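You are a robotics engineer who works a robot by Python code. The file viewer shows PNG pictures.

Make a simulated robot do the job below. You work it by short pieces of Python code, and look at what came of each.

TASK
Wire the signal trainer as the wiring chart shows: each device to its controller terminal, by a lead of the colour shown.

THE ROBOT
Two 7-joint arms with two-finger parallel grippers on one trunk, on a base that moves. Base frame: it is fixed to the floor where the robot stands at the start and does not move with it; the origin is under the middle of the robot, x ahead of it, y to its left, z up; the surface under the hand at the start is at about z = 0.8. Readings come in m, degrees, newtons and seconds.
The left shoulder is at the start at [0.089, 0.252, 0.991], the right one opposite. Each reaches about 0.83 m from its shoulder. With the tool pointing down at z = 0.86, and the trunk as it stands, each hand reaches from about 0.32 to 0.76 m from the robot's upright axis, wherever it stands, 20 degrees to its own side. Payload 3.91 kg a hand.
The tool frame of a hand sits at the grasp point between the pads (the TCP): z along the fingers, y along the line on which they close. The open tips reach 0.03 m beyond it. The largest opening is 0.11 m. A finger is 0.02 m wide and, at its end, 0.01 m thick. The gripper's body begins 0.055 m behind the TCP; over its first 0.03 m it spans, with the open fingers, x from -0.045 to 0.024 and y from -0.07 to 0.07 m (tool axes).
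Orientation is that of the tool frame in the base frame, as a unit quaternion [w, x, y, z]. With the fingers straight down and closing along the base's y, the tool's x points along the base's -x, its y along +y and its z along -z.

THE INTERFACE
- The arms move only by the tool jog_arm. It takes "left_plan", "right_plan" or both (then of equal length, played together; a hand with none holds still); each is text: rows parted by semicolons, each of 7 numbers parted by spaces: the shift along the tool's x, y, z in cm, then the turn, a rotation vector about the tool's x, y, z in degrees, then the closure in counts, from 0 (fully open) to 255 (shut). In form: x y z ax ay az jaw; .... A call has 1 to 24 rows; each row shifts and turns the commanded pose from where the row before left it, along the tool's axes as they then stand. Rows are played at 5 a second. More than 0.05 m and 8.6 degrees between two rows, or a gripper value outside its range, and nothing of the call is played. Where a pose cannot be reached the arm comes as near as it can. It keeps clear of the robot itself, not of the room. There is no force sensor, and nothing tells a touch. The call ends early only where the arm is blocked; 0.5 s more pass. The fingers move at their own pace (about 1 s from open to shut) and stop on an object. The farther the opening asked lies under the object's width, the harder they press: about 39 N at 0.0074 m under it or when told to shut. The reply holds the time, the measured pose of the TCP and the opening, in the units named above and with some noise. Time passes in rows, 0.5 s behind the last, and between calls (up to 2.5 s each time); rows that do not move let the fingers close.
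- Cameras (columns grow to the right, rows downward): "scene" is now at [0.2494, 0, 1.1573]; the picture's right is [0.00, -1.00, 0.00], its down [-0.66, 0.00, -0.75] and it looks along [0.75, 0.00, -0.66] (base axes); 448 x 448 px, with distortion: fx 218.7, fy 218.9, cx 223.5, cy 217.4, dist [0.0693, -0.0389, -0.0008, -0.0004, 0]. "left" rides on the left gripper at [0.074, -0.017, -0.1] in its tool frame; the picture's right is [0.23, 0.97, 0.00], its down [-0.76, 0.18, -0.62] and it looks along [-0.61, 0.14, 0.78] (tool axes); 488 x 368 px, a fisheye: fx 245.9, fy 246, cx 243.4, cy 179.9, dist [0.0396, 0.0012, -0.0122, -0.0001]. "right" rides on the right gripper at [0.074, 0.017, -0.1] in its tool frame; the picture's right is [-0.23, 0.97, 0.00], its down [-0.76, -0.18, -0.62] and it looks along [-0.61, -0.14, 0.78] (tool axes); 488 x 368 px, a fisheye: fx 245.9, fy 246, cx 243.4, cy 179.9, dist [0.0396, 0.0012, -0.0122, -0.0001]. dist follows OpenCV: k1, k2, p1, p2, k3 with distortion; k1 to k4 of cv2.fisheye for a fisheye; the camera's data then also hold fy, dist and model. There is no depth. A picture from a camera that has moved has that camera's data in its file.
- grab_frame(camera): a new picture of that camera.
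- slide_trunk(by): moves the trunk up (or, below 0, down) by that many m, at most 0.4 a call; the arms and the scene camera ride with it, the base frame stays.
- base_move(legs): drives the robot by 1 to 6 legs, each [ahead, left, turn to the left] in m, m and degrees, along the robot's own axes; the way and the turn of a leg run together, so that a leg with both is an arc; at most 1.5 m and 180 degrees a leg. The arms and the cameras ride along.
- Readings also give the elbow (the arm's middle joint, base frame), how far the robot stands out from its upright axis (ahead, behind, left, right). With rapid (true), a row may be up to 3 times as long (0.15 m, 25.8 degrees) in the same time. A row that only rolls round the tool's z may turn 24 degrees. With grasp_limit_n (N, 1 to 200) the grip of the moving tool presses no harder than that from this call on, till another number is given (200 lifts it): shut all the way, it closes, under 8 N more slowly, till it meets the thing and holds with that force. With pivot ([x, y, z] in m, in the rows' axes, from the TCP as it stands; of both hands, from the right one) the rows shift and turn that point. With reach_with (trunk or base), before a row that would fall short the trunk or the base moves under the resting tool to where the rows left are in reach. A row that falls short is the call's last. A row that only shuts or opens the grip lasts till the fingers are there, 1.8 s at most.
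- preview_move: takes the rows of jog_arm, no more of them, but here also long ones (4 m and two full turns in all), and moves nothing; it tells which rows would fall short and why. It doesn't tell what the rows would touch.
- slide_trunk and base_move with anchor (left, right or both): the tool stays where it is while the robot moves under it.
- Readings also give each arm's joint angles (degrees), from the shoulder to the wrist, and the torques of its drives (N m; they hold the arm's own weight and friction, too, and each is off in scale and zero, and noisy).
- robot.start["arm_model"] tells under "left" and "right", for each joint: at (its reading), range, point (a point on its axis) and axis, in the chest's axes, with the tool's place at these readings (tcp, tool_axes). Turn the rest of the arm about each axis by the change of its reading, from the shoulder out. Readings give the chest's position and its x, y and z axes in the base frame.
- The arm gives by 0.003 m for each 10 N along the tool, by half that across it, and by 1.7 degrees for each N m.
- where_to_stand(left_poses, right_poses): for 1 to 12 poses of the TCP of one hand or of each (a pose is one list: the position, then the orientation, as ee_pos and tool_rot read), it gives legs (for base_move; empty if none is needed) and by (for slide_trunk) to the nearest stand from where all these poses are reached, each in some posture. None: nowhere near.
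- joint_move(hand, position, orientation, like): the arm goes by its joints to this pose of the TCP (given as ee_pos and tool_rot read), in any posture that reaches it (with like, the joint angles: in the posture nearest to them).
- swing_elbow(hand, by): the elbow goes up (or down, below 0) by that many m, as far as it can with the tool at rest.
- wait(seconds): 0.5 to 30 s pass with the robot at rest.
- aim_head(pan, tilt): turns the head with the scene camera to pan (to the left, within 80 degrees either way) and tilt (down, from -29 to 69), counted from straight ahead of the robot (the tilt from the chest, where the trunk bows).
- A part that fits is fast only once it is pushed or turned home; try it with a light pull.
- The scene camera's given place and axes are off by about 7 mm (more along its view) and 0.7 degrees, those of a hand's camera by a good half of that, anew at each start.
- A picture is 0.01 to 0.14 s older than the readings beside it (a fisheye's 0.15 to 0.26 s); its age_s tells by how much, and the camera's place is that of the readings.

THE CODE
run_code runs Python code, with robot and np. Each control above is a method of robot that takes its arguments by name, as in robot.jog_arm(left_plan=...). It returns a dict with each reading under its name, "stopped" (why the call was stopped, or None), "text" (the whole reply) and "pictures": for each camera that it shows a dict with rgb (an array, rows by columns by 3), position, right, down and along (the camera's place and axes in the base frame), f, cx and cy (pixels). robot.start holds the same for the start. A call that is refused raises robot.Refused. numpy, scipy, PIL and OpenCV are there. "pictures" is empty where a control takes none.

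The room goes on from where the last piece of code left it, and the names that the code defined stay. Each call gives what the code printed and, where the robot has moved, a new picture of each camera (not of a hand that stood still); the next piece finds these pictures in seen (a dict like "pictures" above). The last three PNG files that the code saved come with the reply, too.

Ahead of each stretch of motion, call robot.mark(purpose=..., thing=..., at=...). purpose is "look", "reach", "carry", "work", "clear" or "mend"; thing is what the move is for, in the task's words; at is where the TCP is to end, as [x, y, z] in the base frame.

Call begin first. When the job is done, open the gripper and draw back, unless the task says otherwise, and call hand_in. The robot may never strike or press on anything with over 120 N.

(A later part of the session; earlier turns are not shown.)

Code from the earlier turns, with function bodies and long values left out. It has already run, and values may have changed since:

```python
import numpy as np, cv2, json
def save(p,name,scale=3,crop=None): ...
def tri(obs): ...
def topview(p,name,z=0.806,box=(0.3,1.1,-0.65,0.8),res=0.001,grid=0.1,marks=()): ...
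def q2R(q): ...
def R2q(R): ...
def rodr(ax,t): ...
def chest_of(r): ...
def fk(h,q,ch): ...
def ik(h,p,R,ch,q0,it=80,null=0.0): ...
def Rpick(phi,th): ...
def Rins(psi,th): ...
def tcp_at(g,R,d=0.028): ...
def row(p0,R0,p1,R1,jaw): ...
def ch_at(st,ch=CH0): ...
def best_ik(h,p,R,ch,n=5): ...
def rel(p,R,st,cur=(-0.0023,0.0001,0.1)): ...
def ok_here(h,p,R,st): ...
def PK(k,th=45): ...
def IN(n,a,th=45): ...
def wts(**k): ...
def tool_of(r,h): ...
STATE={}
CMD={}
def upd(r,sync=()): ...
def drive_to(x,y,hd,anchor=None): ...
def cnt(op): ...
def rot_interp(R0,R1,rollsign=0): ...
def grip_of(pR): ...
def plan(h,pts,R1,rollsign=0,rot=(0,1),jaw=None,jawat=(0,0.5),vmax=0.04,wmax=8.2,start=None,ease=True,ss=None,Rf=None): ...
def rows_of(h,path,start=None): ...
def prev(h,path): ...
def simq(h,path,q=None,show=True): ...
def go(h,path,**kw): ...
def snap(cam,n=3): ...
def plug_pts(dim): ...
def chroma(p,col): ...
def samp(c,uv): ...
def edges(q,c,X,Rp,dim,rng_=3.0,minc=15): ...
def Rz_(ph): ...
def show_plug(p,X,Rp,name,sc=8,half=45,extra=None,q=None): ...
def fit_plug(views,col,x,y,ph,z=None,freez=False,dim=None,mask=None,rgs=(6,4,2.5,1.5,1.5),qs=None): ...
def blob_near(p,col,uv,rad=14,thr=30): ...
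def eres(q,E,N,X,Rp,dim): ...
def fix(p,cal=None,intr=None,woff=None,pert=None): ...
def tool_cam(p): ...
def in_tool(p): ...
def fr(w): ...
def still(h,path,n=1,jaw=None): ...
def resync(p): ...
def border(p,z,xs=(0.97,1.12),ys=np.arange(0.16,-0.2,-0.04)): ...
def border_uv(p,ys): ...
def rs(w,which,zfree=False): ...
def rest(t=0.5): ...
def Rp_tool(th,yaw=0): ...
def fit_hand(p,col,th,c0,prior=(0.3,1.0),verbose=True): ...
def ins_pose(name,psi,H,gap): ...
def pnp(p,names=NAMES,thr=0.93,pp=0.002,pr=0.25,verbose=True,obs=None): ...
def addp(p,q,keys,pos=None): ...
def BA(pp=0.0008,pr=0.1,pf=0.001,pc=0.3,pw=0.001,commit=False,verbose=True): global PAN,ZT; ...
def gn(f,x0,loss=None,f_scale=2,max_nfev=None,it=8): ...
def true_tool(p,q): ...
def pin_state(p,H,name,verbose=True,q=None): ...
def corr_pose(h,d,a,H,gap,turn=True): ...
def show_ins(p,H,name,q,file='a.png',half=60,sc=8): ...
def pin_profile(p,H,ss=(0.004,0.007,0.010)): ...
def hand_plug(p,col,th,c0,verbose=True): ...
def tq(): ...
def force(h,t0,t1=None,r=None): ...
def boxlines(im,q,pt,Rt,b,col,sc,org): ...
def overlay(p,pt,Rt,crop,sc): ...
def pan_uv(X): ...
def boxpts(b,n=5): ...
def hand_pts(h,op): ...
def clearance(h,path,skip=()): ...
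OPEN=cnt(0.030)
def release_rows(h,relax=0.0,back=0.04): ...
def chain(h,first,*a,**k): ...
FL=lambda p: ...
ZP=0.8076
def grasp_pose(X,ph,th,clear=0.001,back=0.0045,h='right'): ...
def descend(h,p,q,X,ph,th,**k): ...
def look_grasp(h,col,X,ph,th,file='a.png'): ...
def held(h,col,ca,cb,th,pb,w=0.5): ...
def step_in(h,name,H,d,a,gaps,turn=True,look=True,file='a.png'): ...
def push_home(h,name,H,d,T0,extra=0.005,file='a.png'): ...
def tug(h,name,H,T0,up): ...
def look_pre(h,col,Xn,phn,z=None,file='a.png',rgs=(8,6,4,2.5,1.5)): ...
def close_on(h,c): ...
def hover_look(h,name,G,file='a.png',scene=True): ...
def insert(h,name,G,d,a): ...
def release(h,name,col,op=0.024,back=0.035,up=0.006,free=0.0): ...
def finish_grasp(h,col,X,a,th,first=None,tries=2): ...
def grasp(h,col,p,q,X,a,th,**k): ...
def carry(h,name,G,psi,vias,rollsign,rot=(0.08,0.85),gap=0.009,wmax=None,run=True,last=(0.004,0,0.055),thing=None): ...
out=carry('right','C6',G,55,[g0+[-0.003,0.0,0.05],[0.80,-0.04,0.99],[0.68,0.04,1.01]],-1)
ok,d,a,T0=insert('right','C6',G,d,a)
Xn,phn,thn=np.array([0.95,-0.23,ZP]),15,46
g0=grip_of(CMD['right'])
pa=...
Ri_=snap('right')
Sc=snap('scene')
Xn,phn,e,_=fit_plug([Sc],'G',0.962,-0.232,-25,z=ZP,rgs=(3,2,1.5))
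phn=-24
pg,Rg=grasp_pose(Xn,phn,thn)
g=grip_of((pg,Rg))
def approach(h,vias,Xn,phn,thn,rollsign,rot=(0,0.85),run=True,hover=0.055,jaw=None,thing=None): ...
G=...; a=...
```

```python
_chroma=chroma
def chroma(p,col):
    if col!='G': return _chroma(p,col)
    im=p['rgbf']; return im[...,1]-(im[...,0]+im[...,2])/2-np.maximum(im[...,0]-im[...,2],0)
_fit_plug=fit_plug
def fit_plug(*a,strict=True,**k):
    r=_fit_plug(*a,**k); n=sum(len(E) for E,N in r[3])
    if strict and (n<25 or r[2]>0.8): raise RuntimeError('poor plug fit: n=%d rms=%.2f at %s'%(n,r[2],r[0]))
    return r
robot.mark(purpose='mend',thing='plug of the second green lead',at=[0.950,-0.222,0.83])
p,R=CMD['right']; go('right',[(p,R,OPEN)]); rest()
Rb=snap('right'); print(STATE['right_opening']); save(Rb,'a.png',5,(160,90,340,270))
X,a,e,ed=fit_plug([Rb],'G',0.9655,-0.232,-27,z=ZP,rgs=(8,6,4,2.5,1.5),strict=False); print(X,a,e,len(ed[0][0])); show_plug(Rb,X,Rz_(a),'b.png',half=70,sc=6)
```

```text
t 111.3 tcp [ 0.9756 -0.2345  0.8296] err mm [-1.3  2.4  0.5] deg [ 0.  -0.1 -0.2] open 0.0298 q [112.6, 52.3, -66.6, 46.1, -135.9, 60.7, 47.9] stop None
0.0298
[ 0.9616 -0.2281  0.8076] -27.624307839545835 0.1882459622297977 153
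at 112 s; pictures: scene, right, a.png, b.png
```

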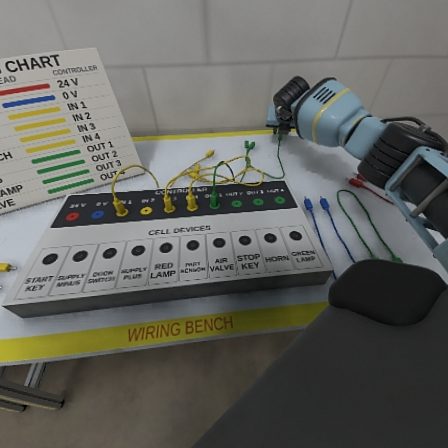

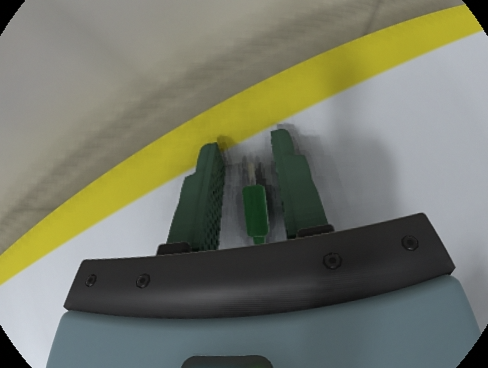

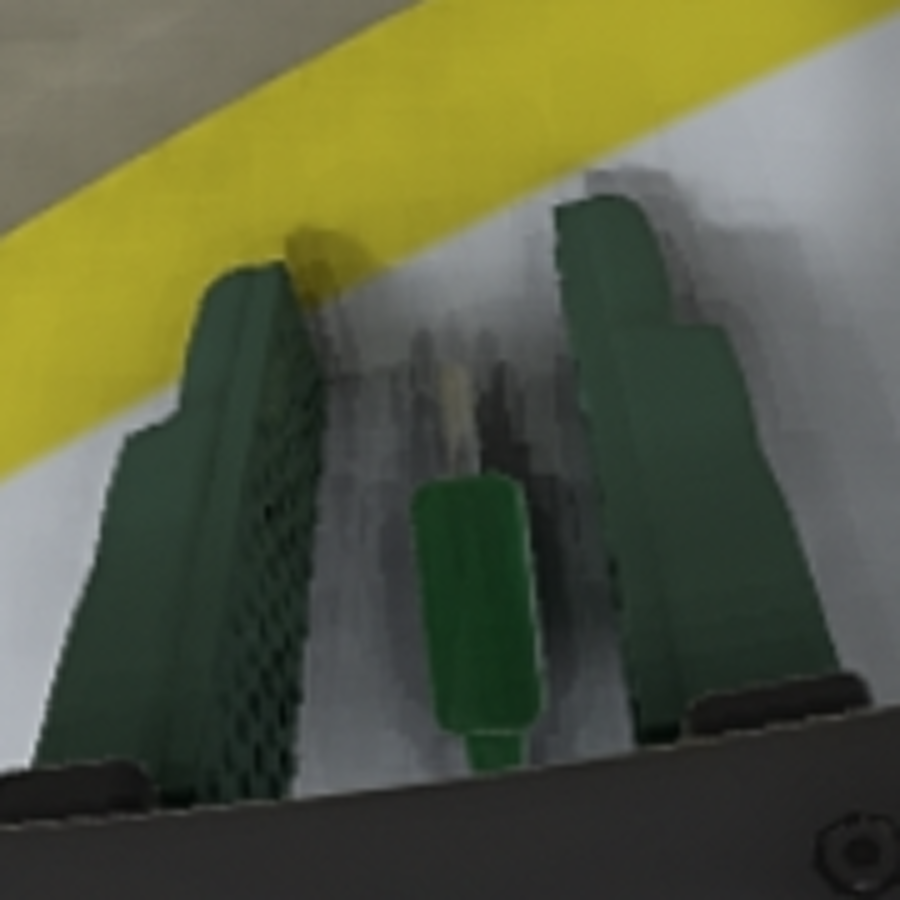

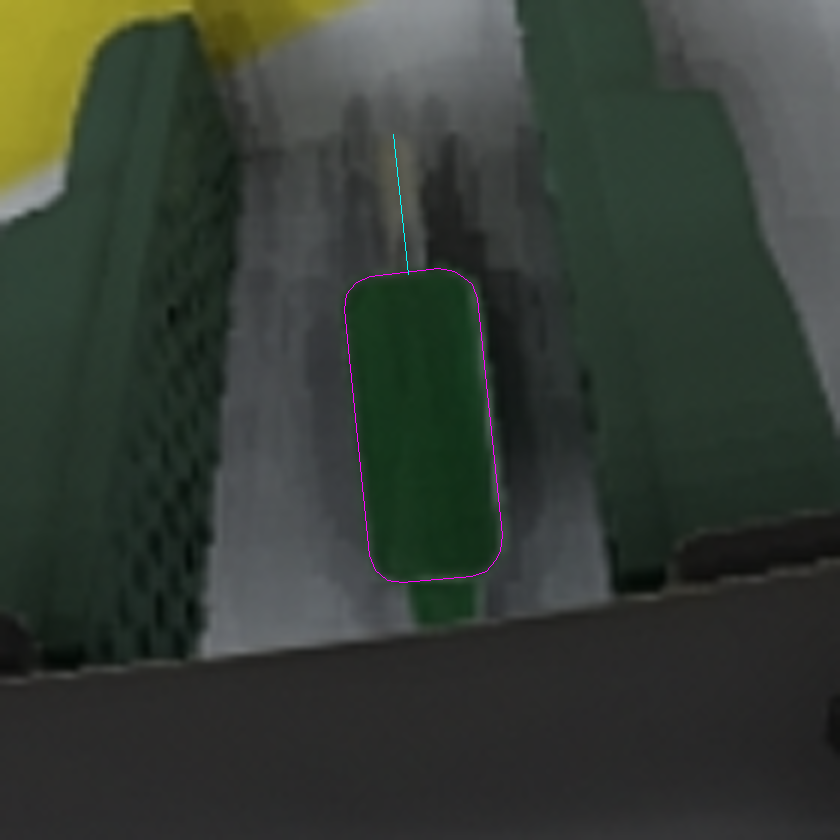

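```python
pt,Rt=true_tool(Rb,fix(Rb)); pg,Rg=grasp_pose(X,a,thn); pc,Rc=CMD['right']; Rn=Rg@Rt.T@Rc; pn=pc+(pg-pt); g=grip_of((pn,Rn)); g0=grip_of(CMD['right'])
go('right',plan('right',[(g+g0)/2+[0,0,0.005],g],Rn,vmax=0.012)); rest()
G=finish_grasp('right','G',X,a,thn)
g0=grip_of(CMD['right'])
for psi in(50,58):
    pa=carry('right','C7',G,psi,[g0+[-0.008,0.003,0.05],[0.82,-0.16,1.0],[0.67,-0.03,1.03]],-1,run=False)
```

```text
t 113.1 tcp [ 0.9453 -0.2217  0.8295] err mm [-3.  -0.1  0. ] deg [ 0.2 -0.1  0.1] open 0.0298 q [110.1, 57.2, -67.0, 59.9, -138.5, 68.0, 58.4] stop None
no sockets
plug in tool (along,across,up mm): by height [ 17.    2.1 -21.1] by size [ 17.4   2.3 -22.4] rms 0.25 0.21 th 46.0 yaw -0.6
finger tip above the support mm 0.9
behind face 4.1, above support -0.6, across 2.1 mm
t 114.1 tcp [ 0.9453 -0.2215  0.8294] err mm [-3.   0.1 -0.1] deg [ 0.1 -0.  -0.4] open 0.0114 q [110.2, 56.9, -67.0, 59.7, -138.7, 68.3, 58.8] stop None
no sockets
no sockets
hand rose mm 0.02 opening 0.0114
in hand: along, across, up, yaw [-0.3   0.05 -0.02  0.01] n 51 rms 0.35
preview 26 rows: every row is in reach
clear mm: finger-box 4@24, finger-plug 25@24, finger-table 29@0, cam-box 31@24
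roll -239 w 12 end q [ 107.   86.  -61.  140. -107.   58. -146.]
preview 27 rows: every row is in reach
clear mm: finger-box 4@25, finger-plug 28@25, finger-table 29@0, cam-box 31@25
roll -246 w 12 end q [ 104.   88.  -59.  137.  -98.   53. -160.]
at 115 s; pictures: scene, right, a.png
```

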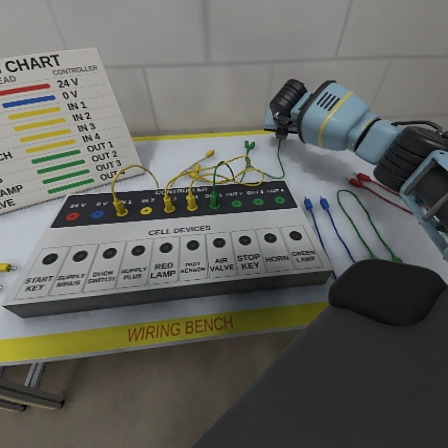

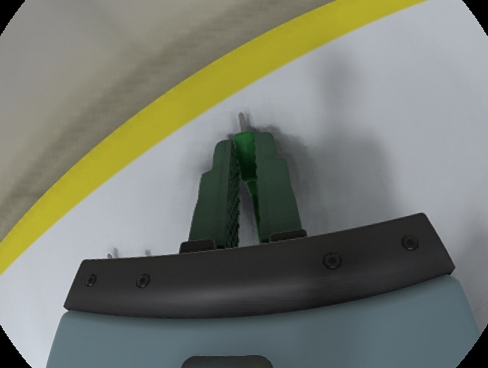

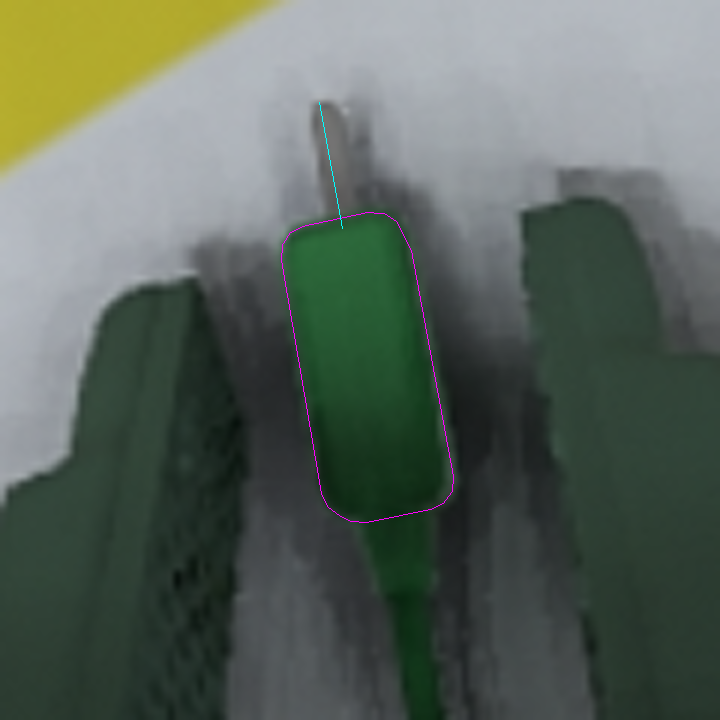

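```python
G['c0']=G['c0']-Rp_tool(G['th'])[:,2]*0.0005; G['H']=hand_plug(G['p'],'G',G['th'],G['c0'])
pa=carry('right','C7',G,54,[g0+[-0.008,0.003,0.05],[0.82,-0.16,1.0],[0.67,-0.03,1.03]],-1,run=False,wmax=8.2)
robot.mark(purpose='carry',thing='green plug to OUT 2',at=FL(pa[-1][0]))
go('right',pa[:22]); rest()
Ri_=snap('right'); Sc=snap('scene'); save(Ri_,'a.png',3); save(Sc,'b.png',6,(90,50,360,250)); print(len(pa),grip_of(CMD['right']))
```

```text
in hand: along, across, up, yaw [-0.15  0.13 -0.01  0.01] n 50 rms 0.27
preview 38 rows: every row is in reach
clear mm: finger-box 4@36, finger-table 20@0, finger-plug 27@36, cam-box 32@36
roll -243 w 8.2 end q [ 103.   87.  -57.  139. -102.   55. -153.]
t 119.5 tcp [ 0.7186 -0.1023  1.0445] err mm [-1.7 -0.2  0.5] deg [ 0.3  0.  -0.1] open 0.0114 q [127.3, 78.8, -56.3, 110.0, -95.4, 89.1, -87.3] stop None
36 [ 0.7357 -0.0941  1.022 ]
at 120 s; pictures: scene, right, a.png, b.png
```

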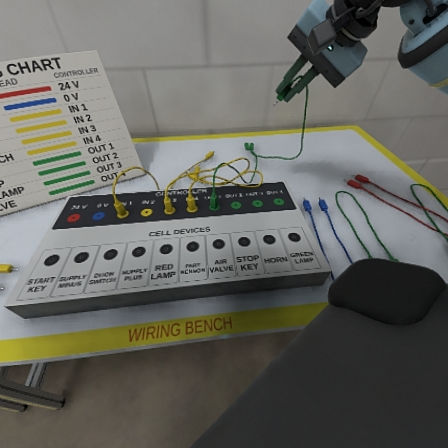

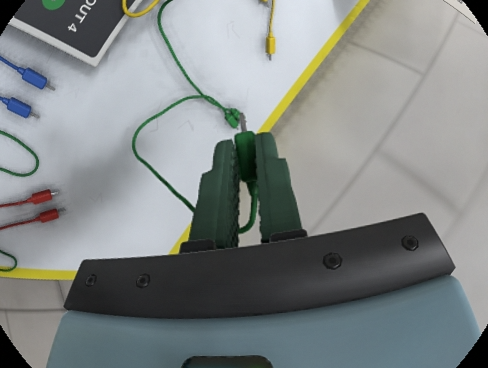

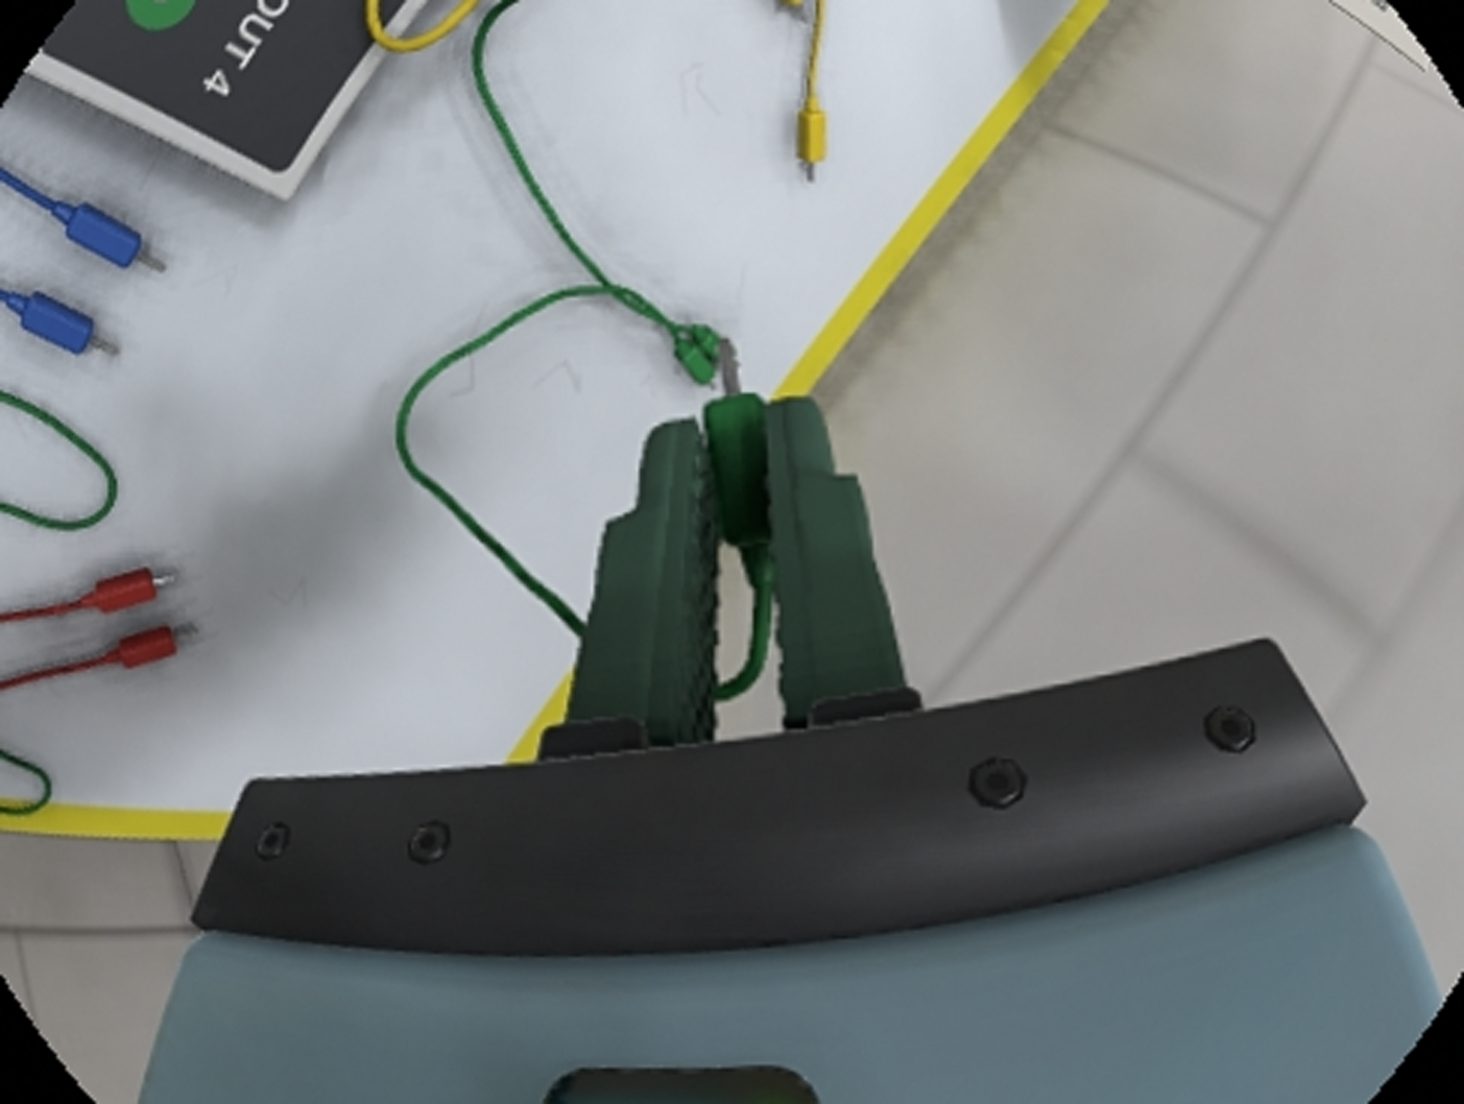

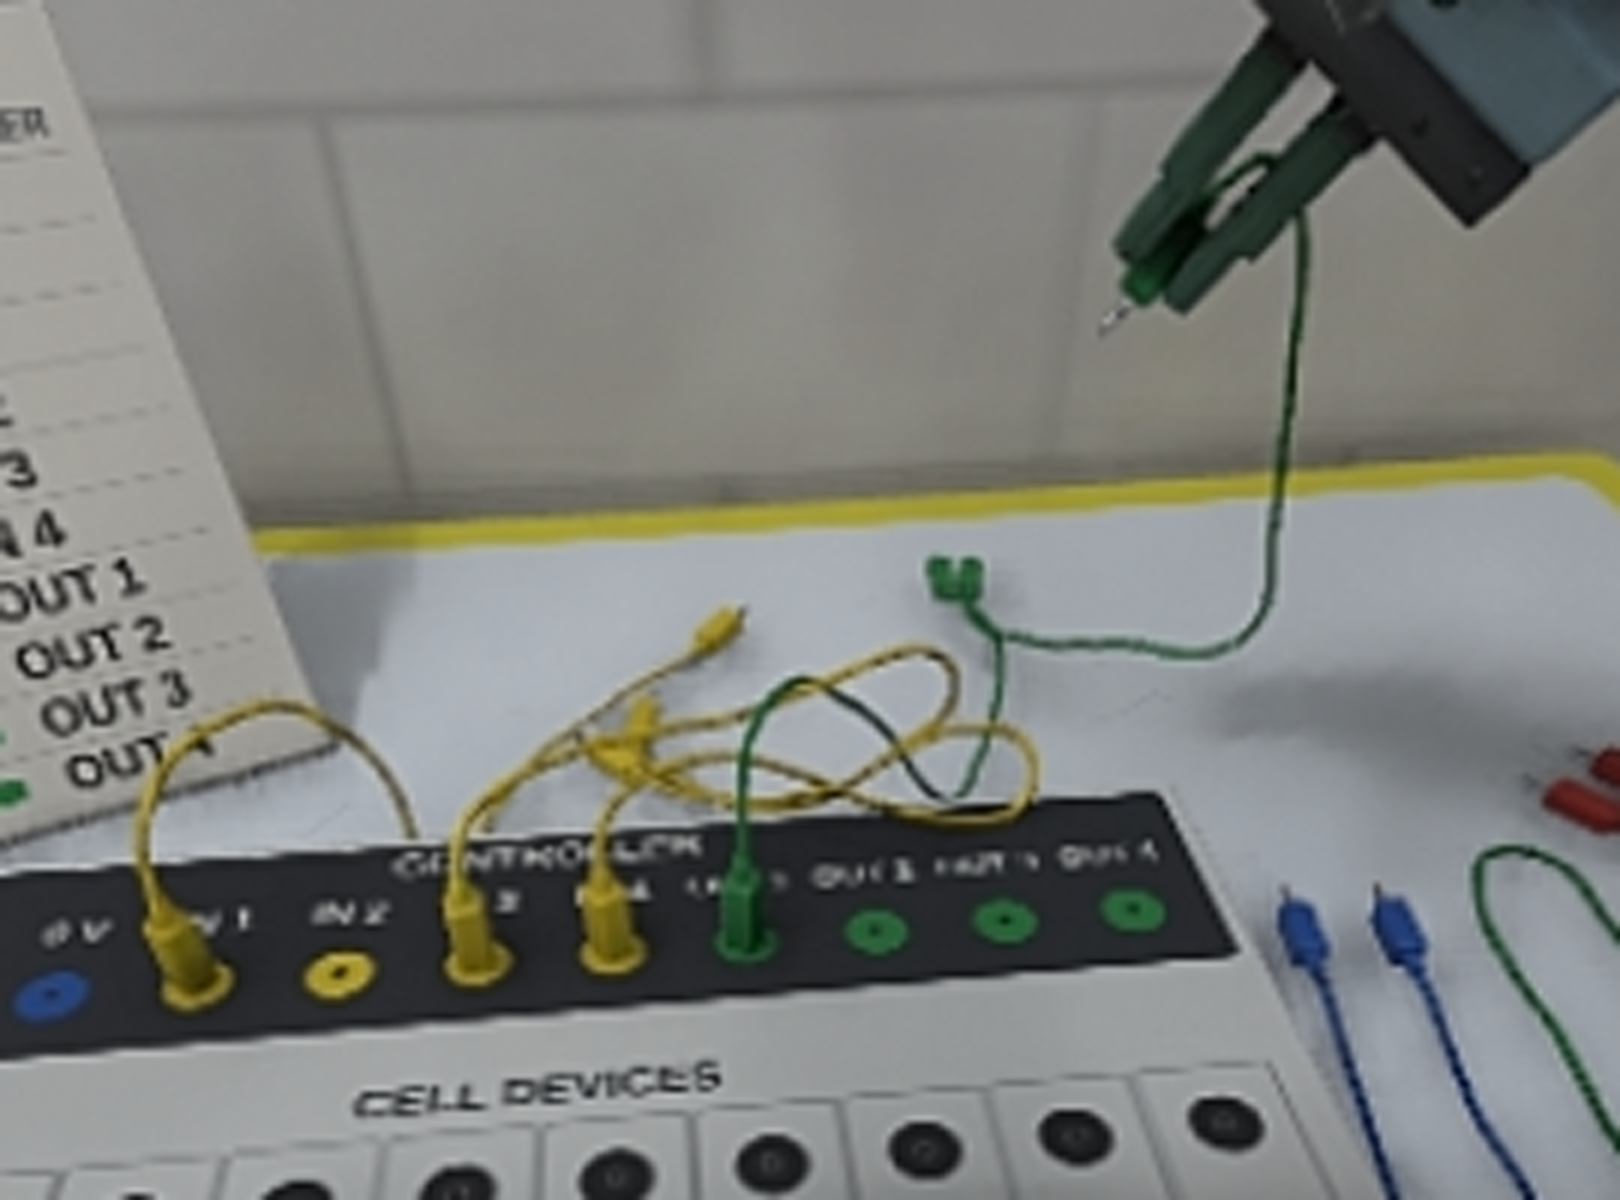

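```python
p0,R0_=CMD['right']; Ri=pa[-1][1]; f,_=rot_interp(R0_,Ri,-1)
pb=plan('right',[[0.66,-0.2,1.06],[0.585,-0.27,1.09]],f(0.25),rollsign=0,vmax=0.025)
t=prev('right',pb); print(simq('right',pb,show=False))
if 'every row' in t:
    robot.mark(purpose='mend',thing='hooked green leads',at=FL(pb[-1][0])); go('right',pb); rest()
    Ri_=snap('right'); Sc=snap('scene'); save(Ri_,'a.png',3); save(Sc,'b.png',5,(140,40,448,250))
```

```text
preview 11 rows: every row is in reach
(array([ 115.5993,  115.7457,  -34.5715,  109.6223,  -62.325 ,   91.3358, -133.8368]), np.float64(3.5659133094835635e-07))
t 122.7 tcp [ 0.5674 -0.2783  1.1115] err mm [-2.9  1.9 -0.1] deg [0.2 0.1 0. ] open 0.0114 q [135.6, 105.2, -41.3, 108.6, -69.3, 104.9, -127.5] stop None
at 123 s; pictures: scene, right, a.png, b.png
```

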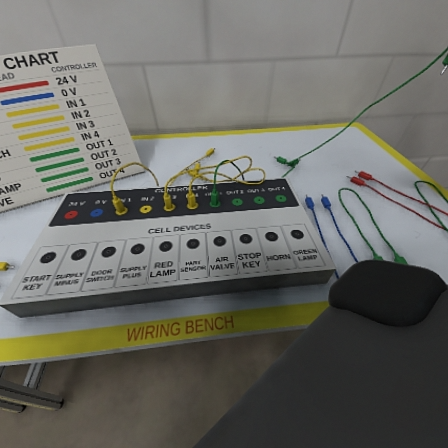

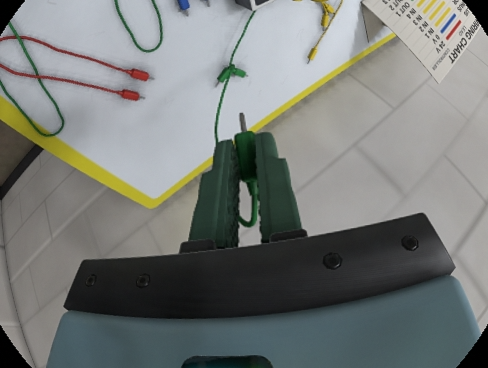

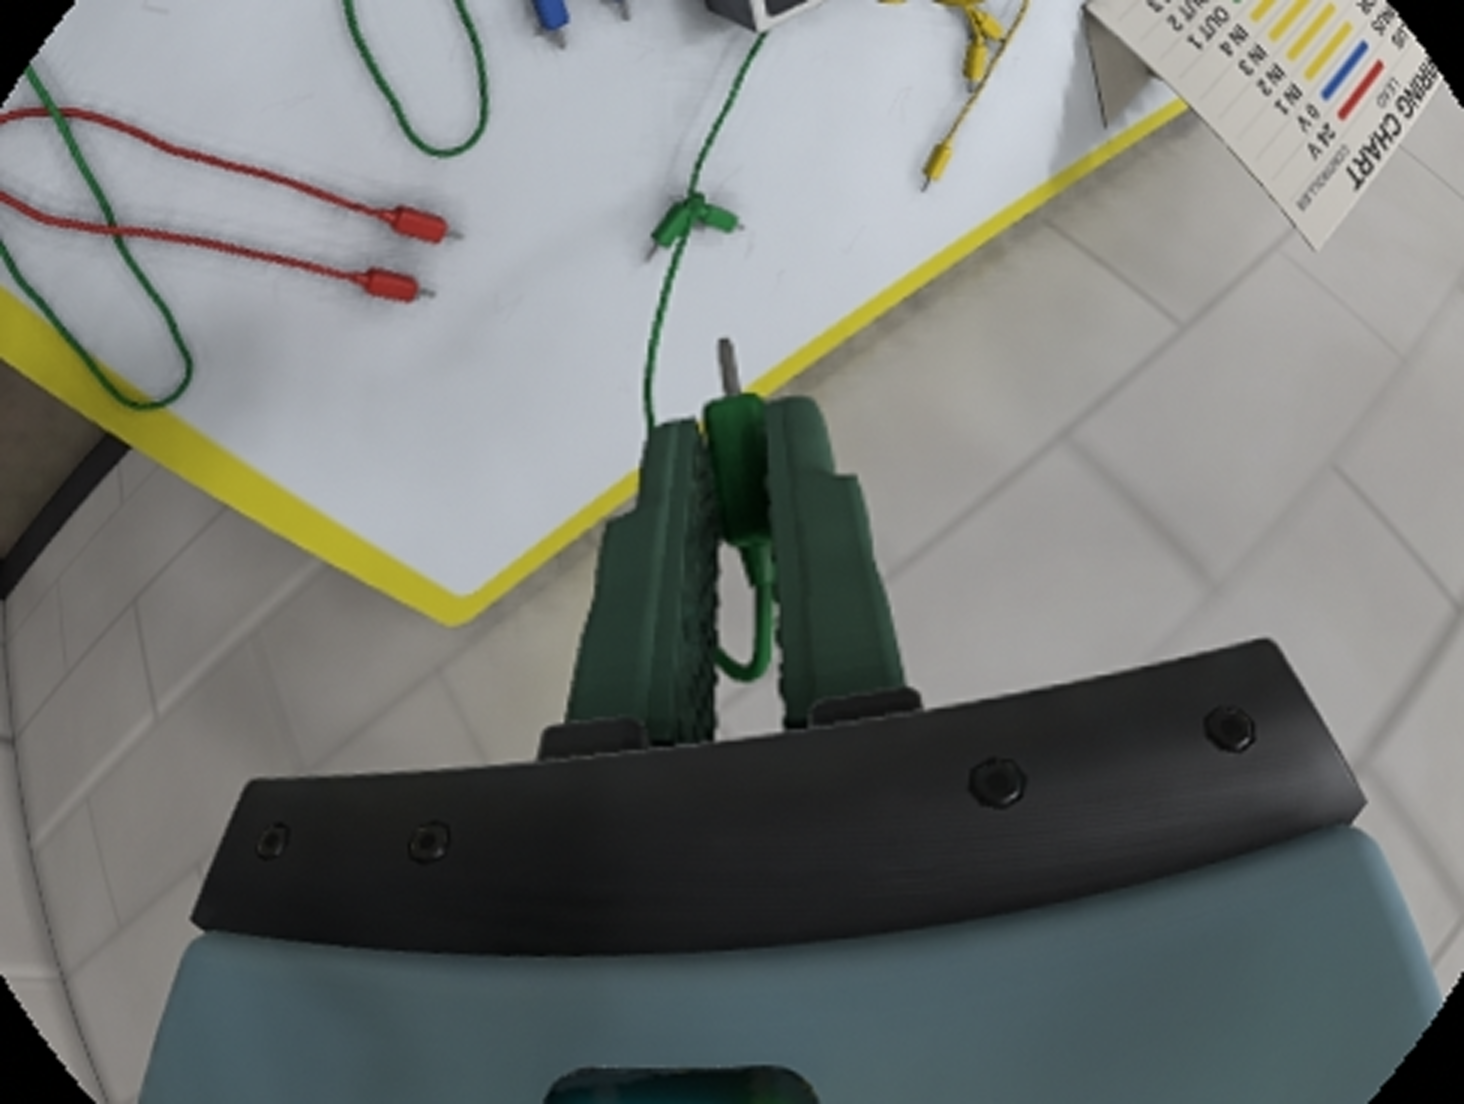

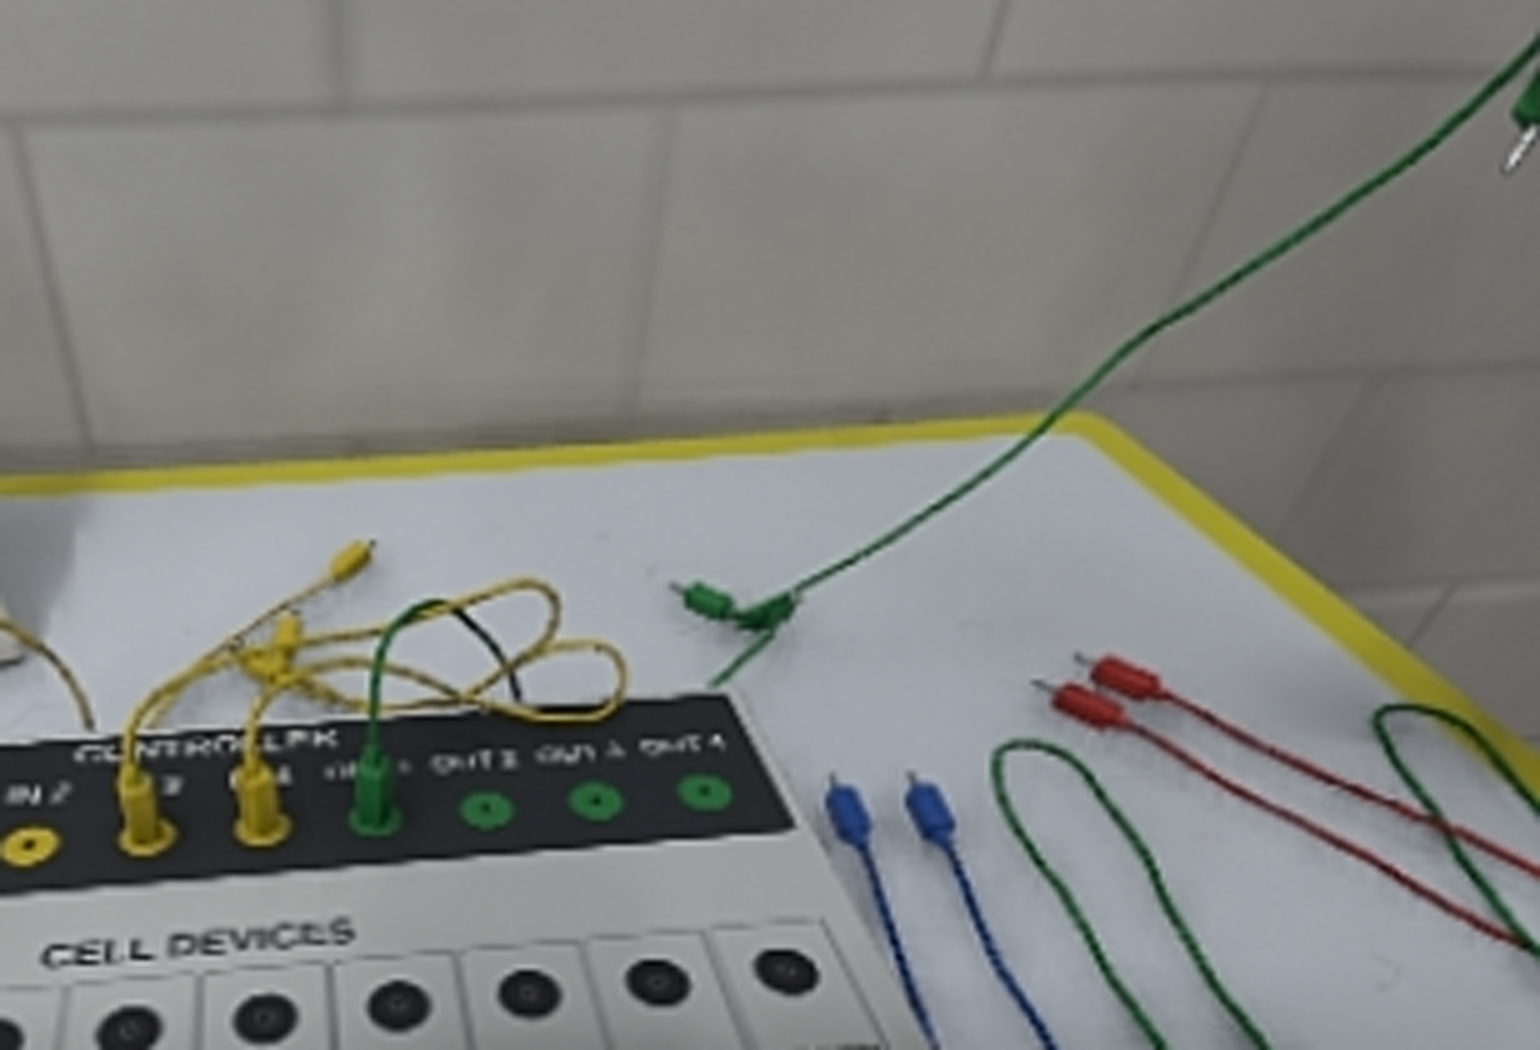

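```python
g0=grip_of(CMD['right'])
pb=plan('right',[g0+[-0.012,-0.035,0.035]],None,vmax=0.015)
t=prev('right',pb)
if 'every row' in t:
    robot.mark(purpose='mend',thing='hooked green leads',at=FL(pb[-1][0])); go('right',pb); rest(1.0)
    Ri_=snap('right'); Sc=snap('scene'); save(Ri_,'a.png',8,(150,0,330,140)); save(Sc,'b.png',8,(200,110,400,220))
```

```text
preview 5 rows: every row is in reach
t 124.7 tcp [ 0.5566 -0.3147  1.1459] err mm [-1.7  0.5 -0.7] deg [0.2 0.  0.1] open 0.0114 q [122.1, 107.3, -27.0, 100.4, -67.0, 107.8, -133.3] stop None
at 126 s; pictures: scene, right, a.png, b.png
```

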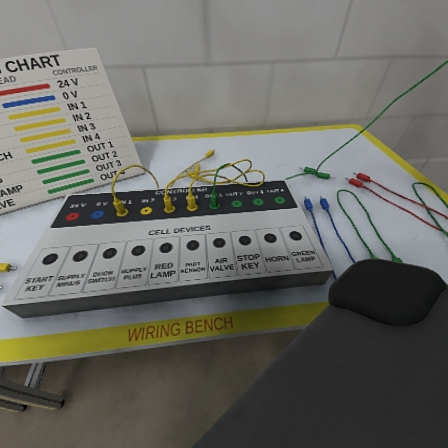

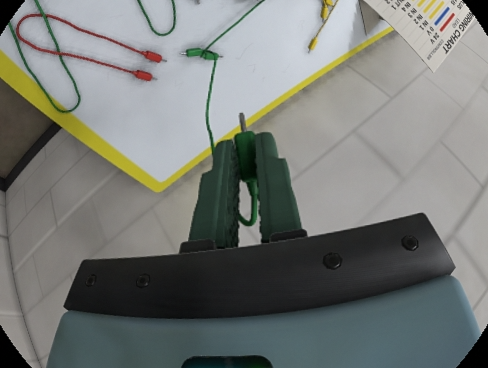

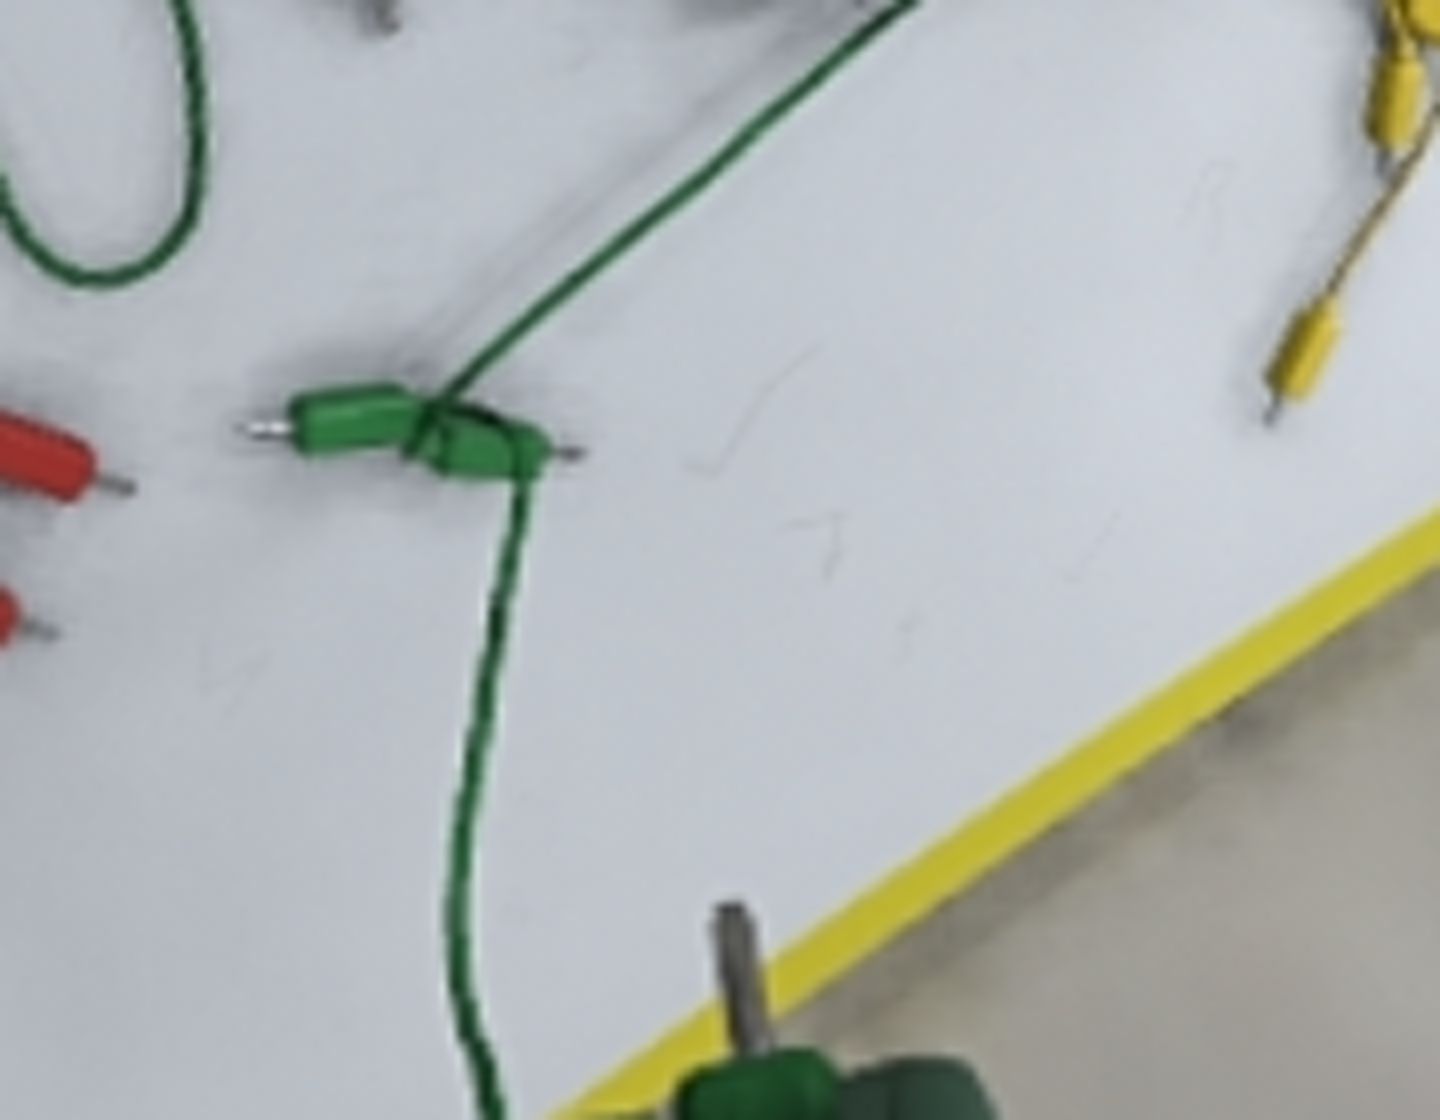

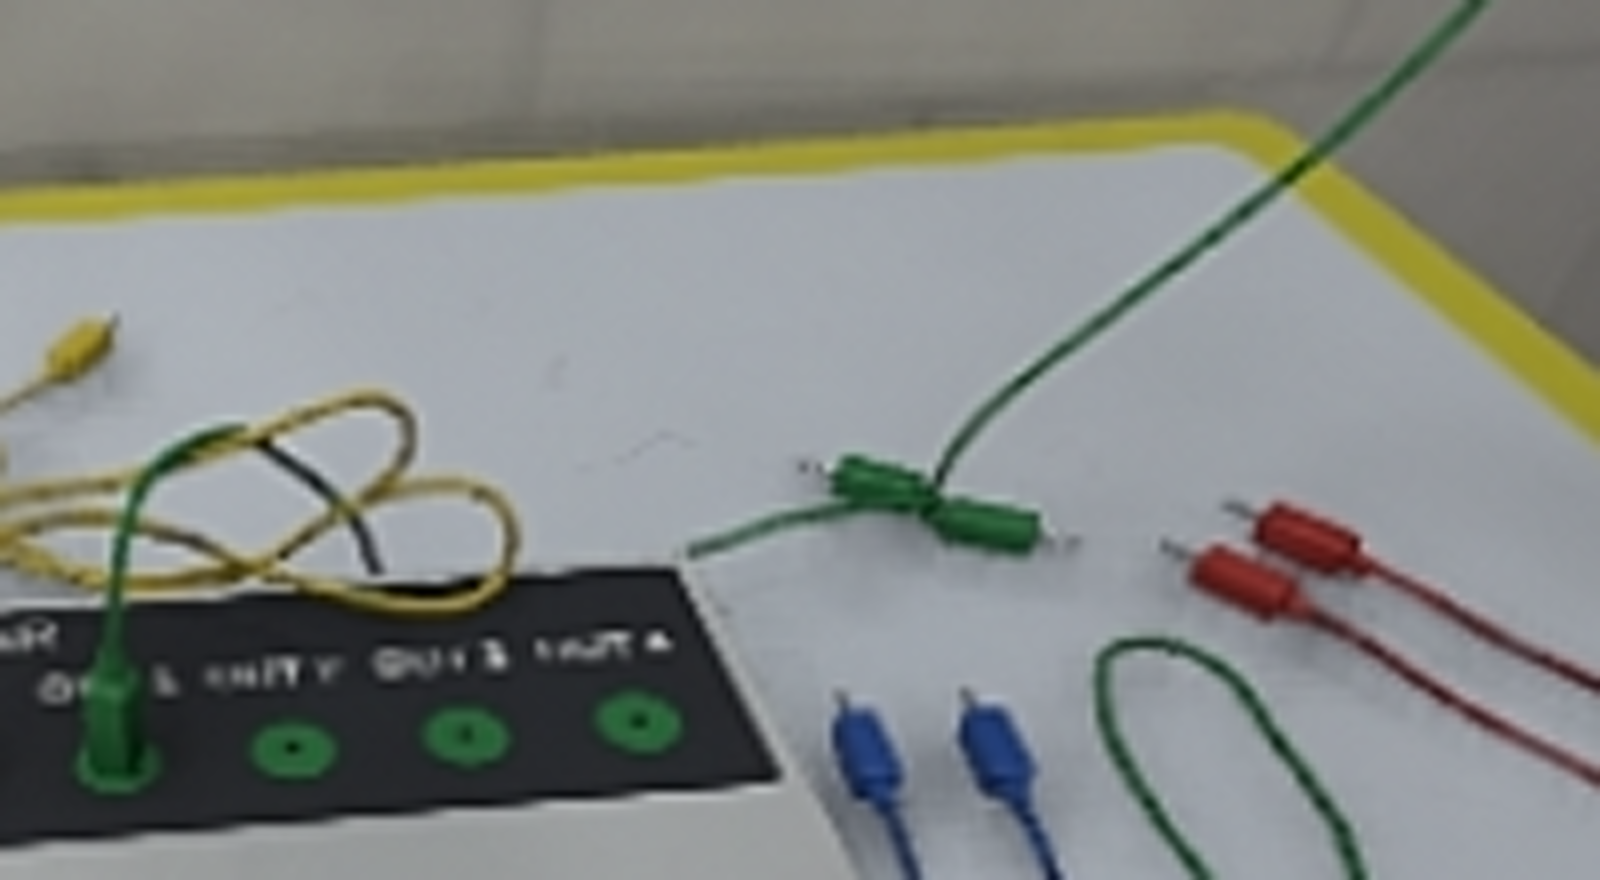

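```python
print(tri([(fix(Sc),((930+.5)/8-.5+200,(505+.5)/8-.5+110)),(fix(Ri_),((425+.5)/8-.5+150,(425+.5)/8-.5))]),grip_of(CMD['right']))
g0=grip_of(CMD['right'])
pb=plan('right',[g0+[0.03,0.005,0.065]],None,vmax=0.02)
t=prev('right',pb)
if 'every row' in t:
    robot.mark(purpose='mend',thing='hooked green leads',at=FL(pb[-1][0])); go('right',pb); rest(1.0)
    Ri_=snap('right'); Sc=snap('scene'); save(Ri_,'a.png',8,(150,0,330,140)); save(Sc,'b.png',8,(200,110,400,220))
```

```text
(array([ 0.7319, -0.2345,  0.8083]), [array([0.1, 0.1]), array([0.2, 0.1])]) [ 0.573 -0.305  1.125]
preview 5 rows: every row is in reach
t 127.3 tcp [ 0.5863 -0.3097  1.2122] err mm [-2.   0.5  0.6] deg [0.2 0.1 0. ] open 0.0114 q [80.9, 114.0, 5.0, 84.3, -60.0, 102.7, -139.7] stop None
at 128 s; pictures: scene, right, a.png, b.png
```

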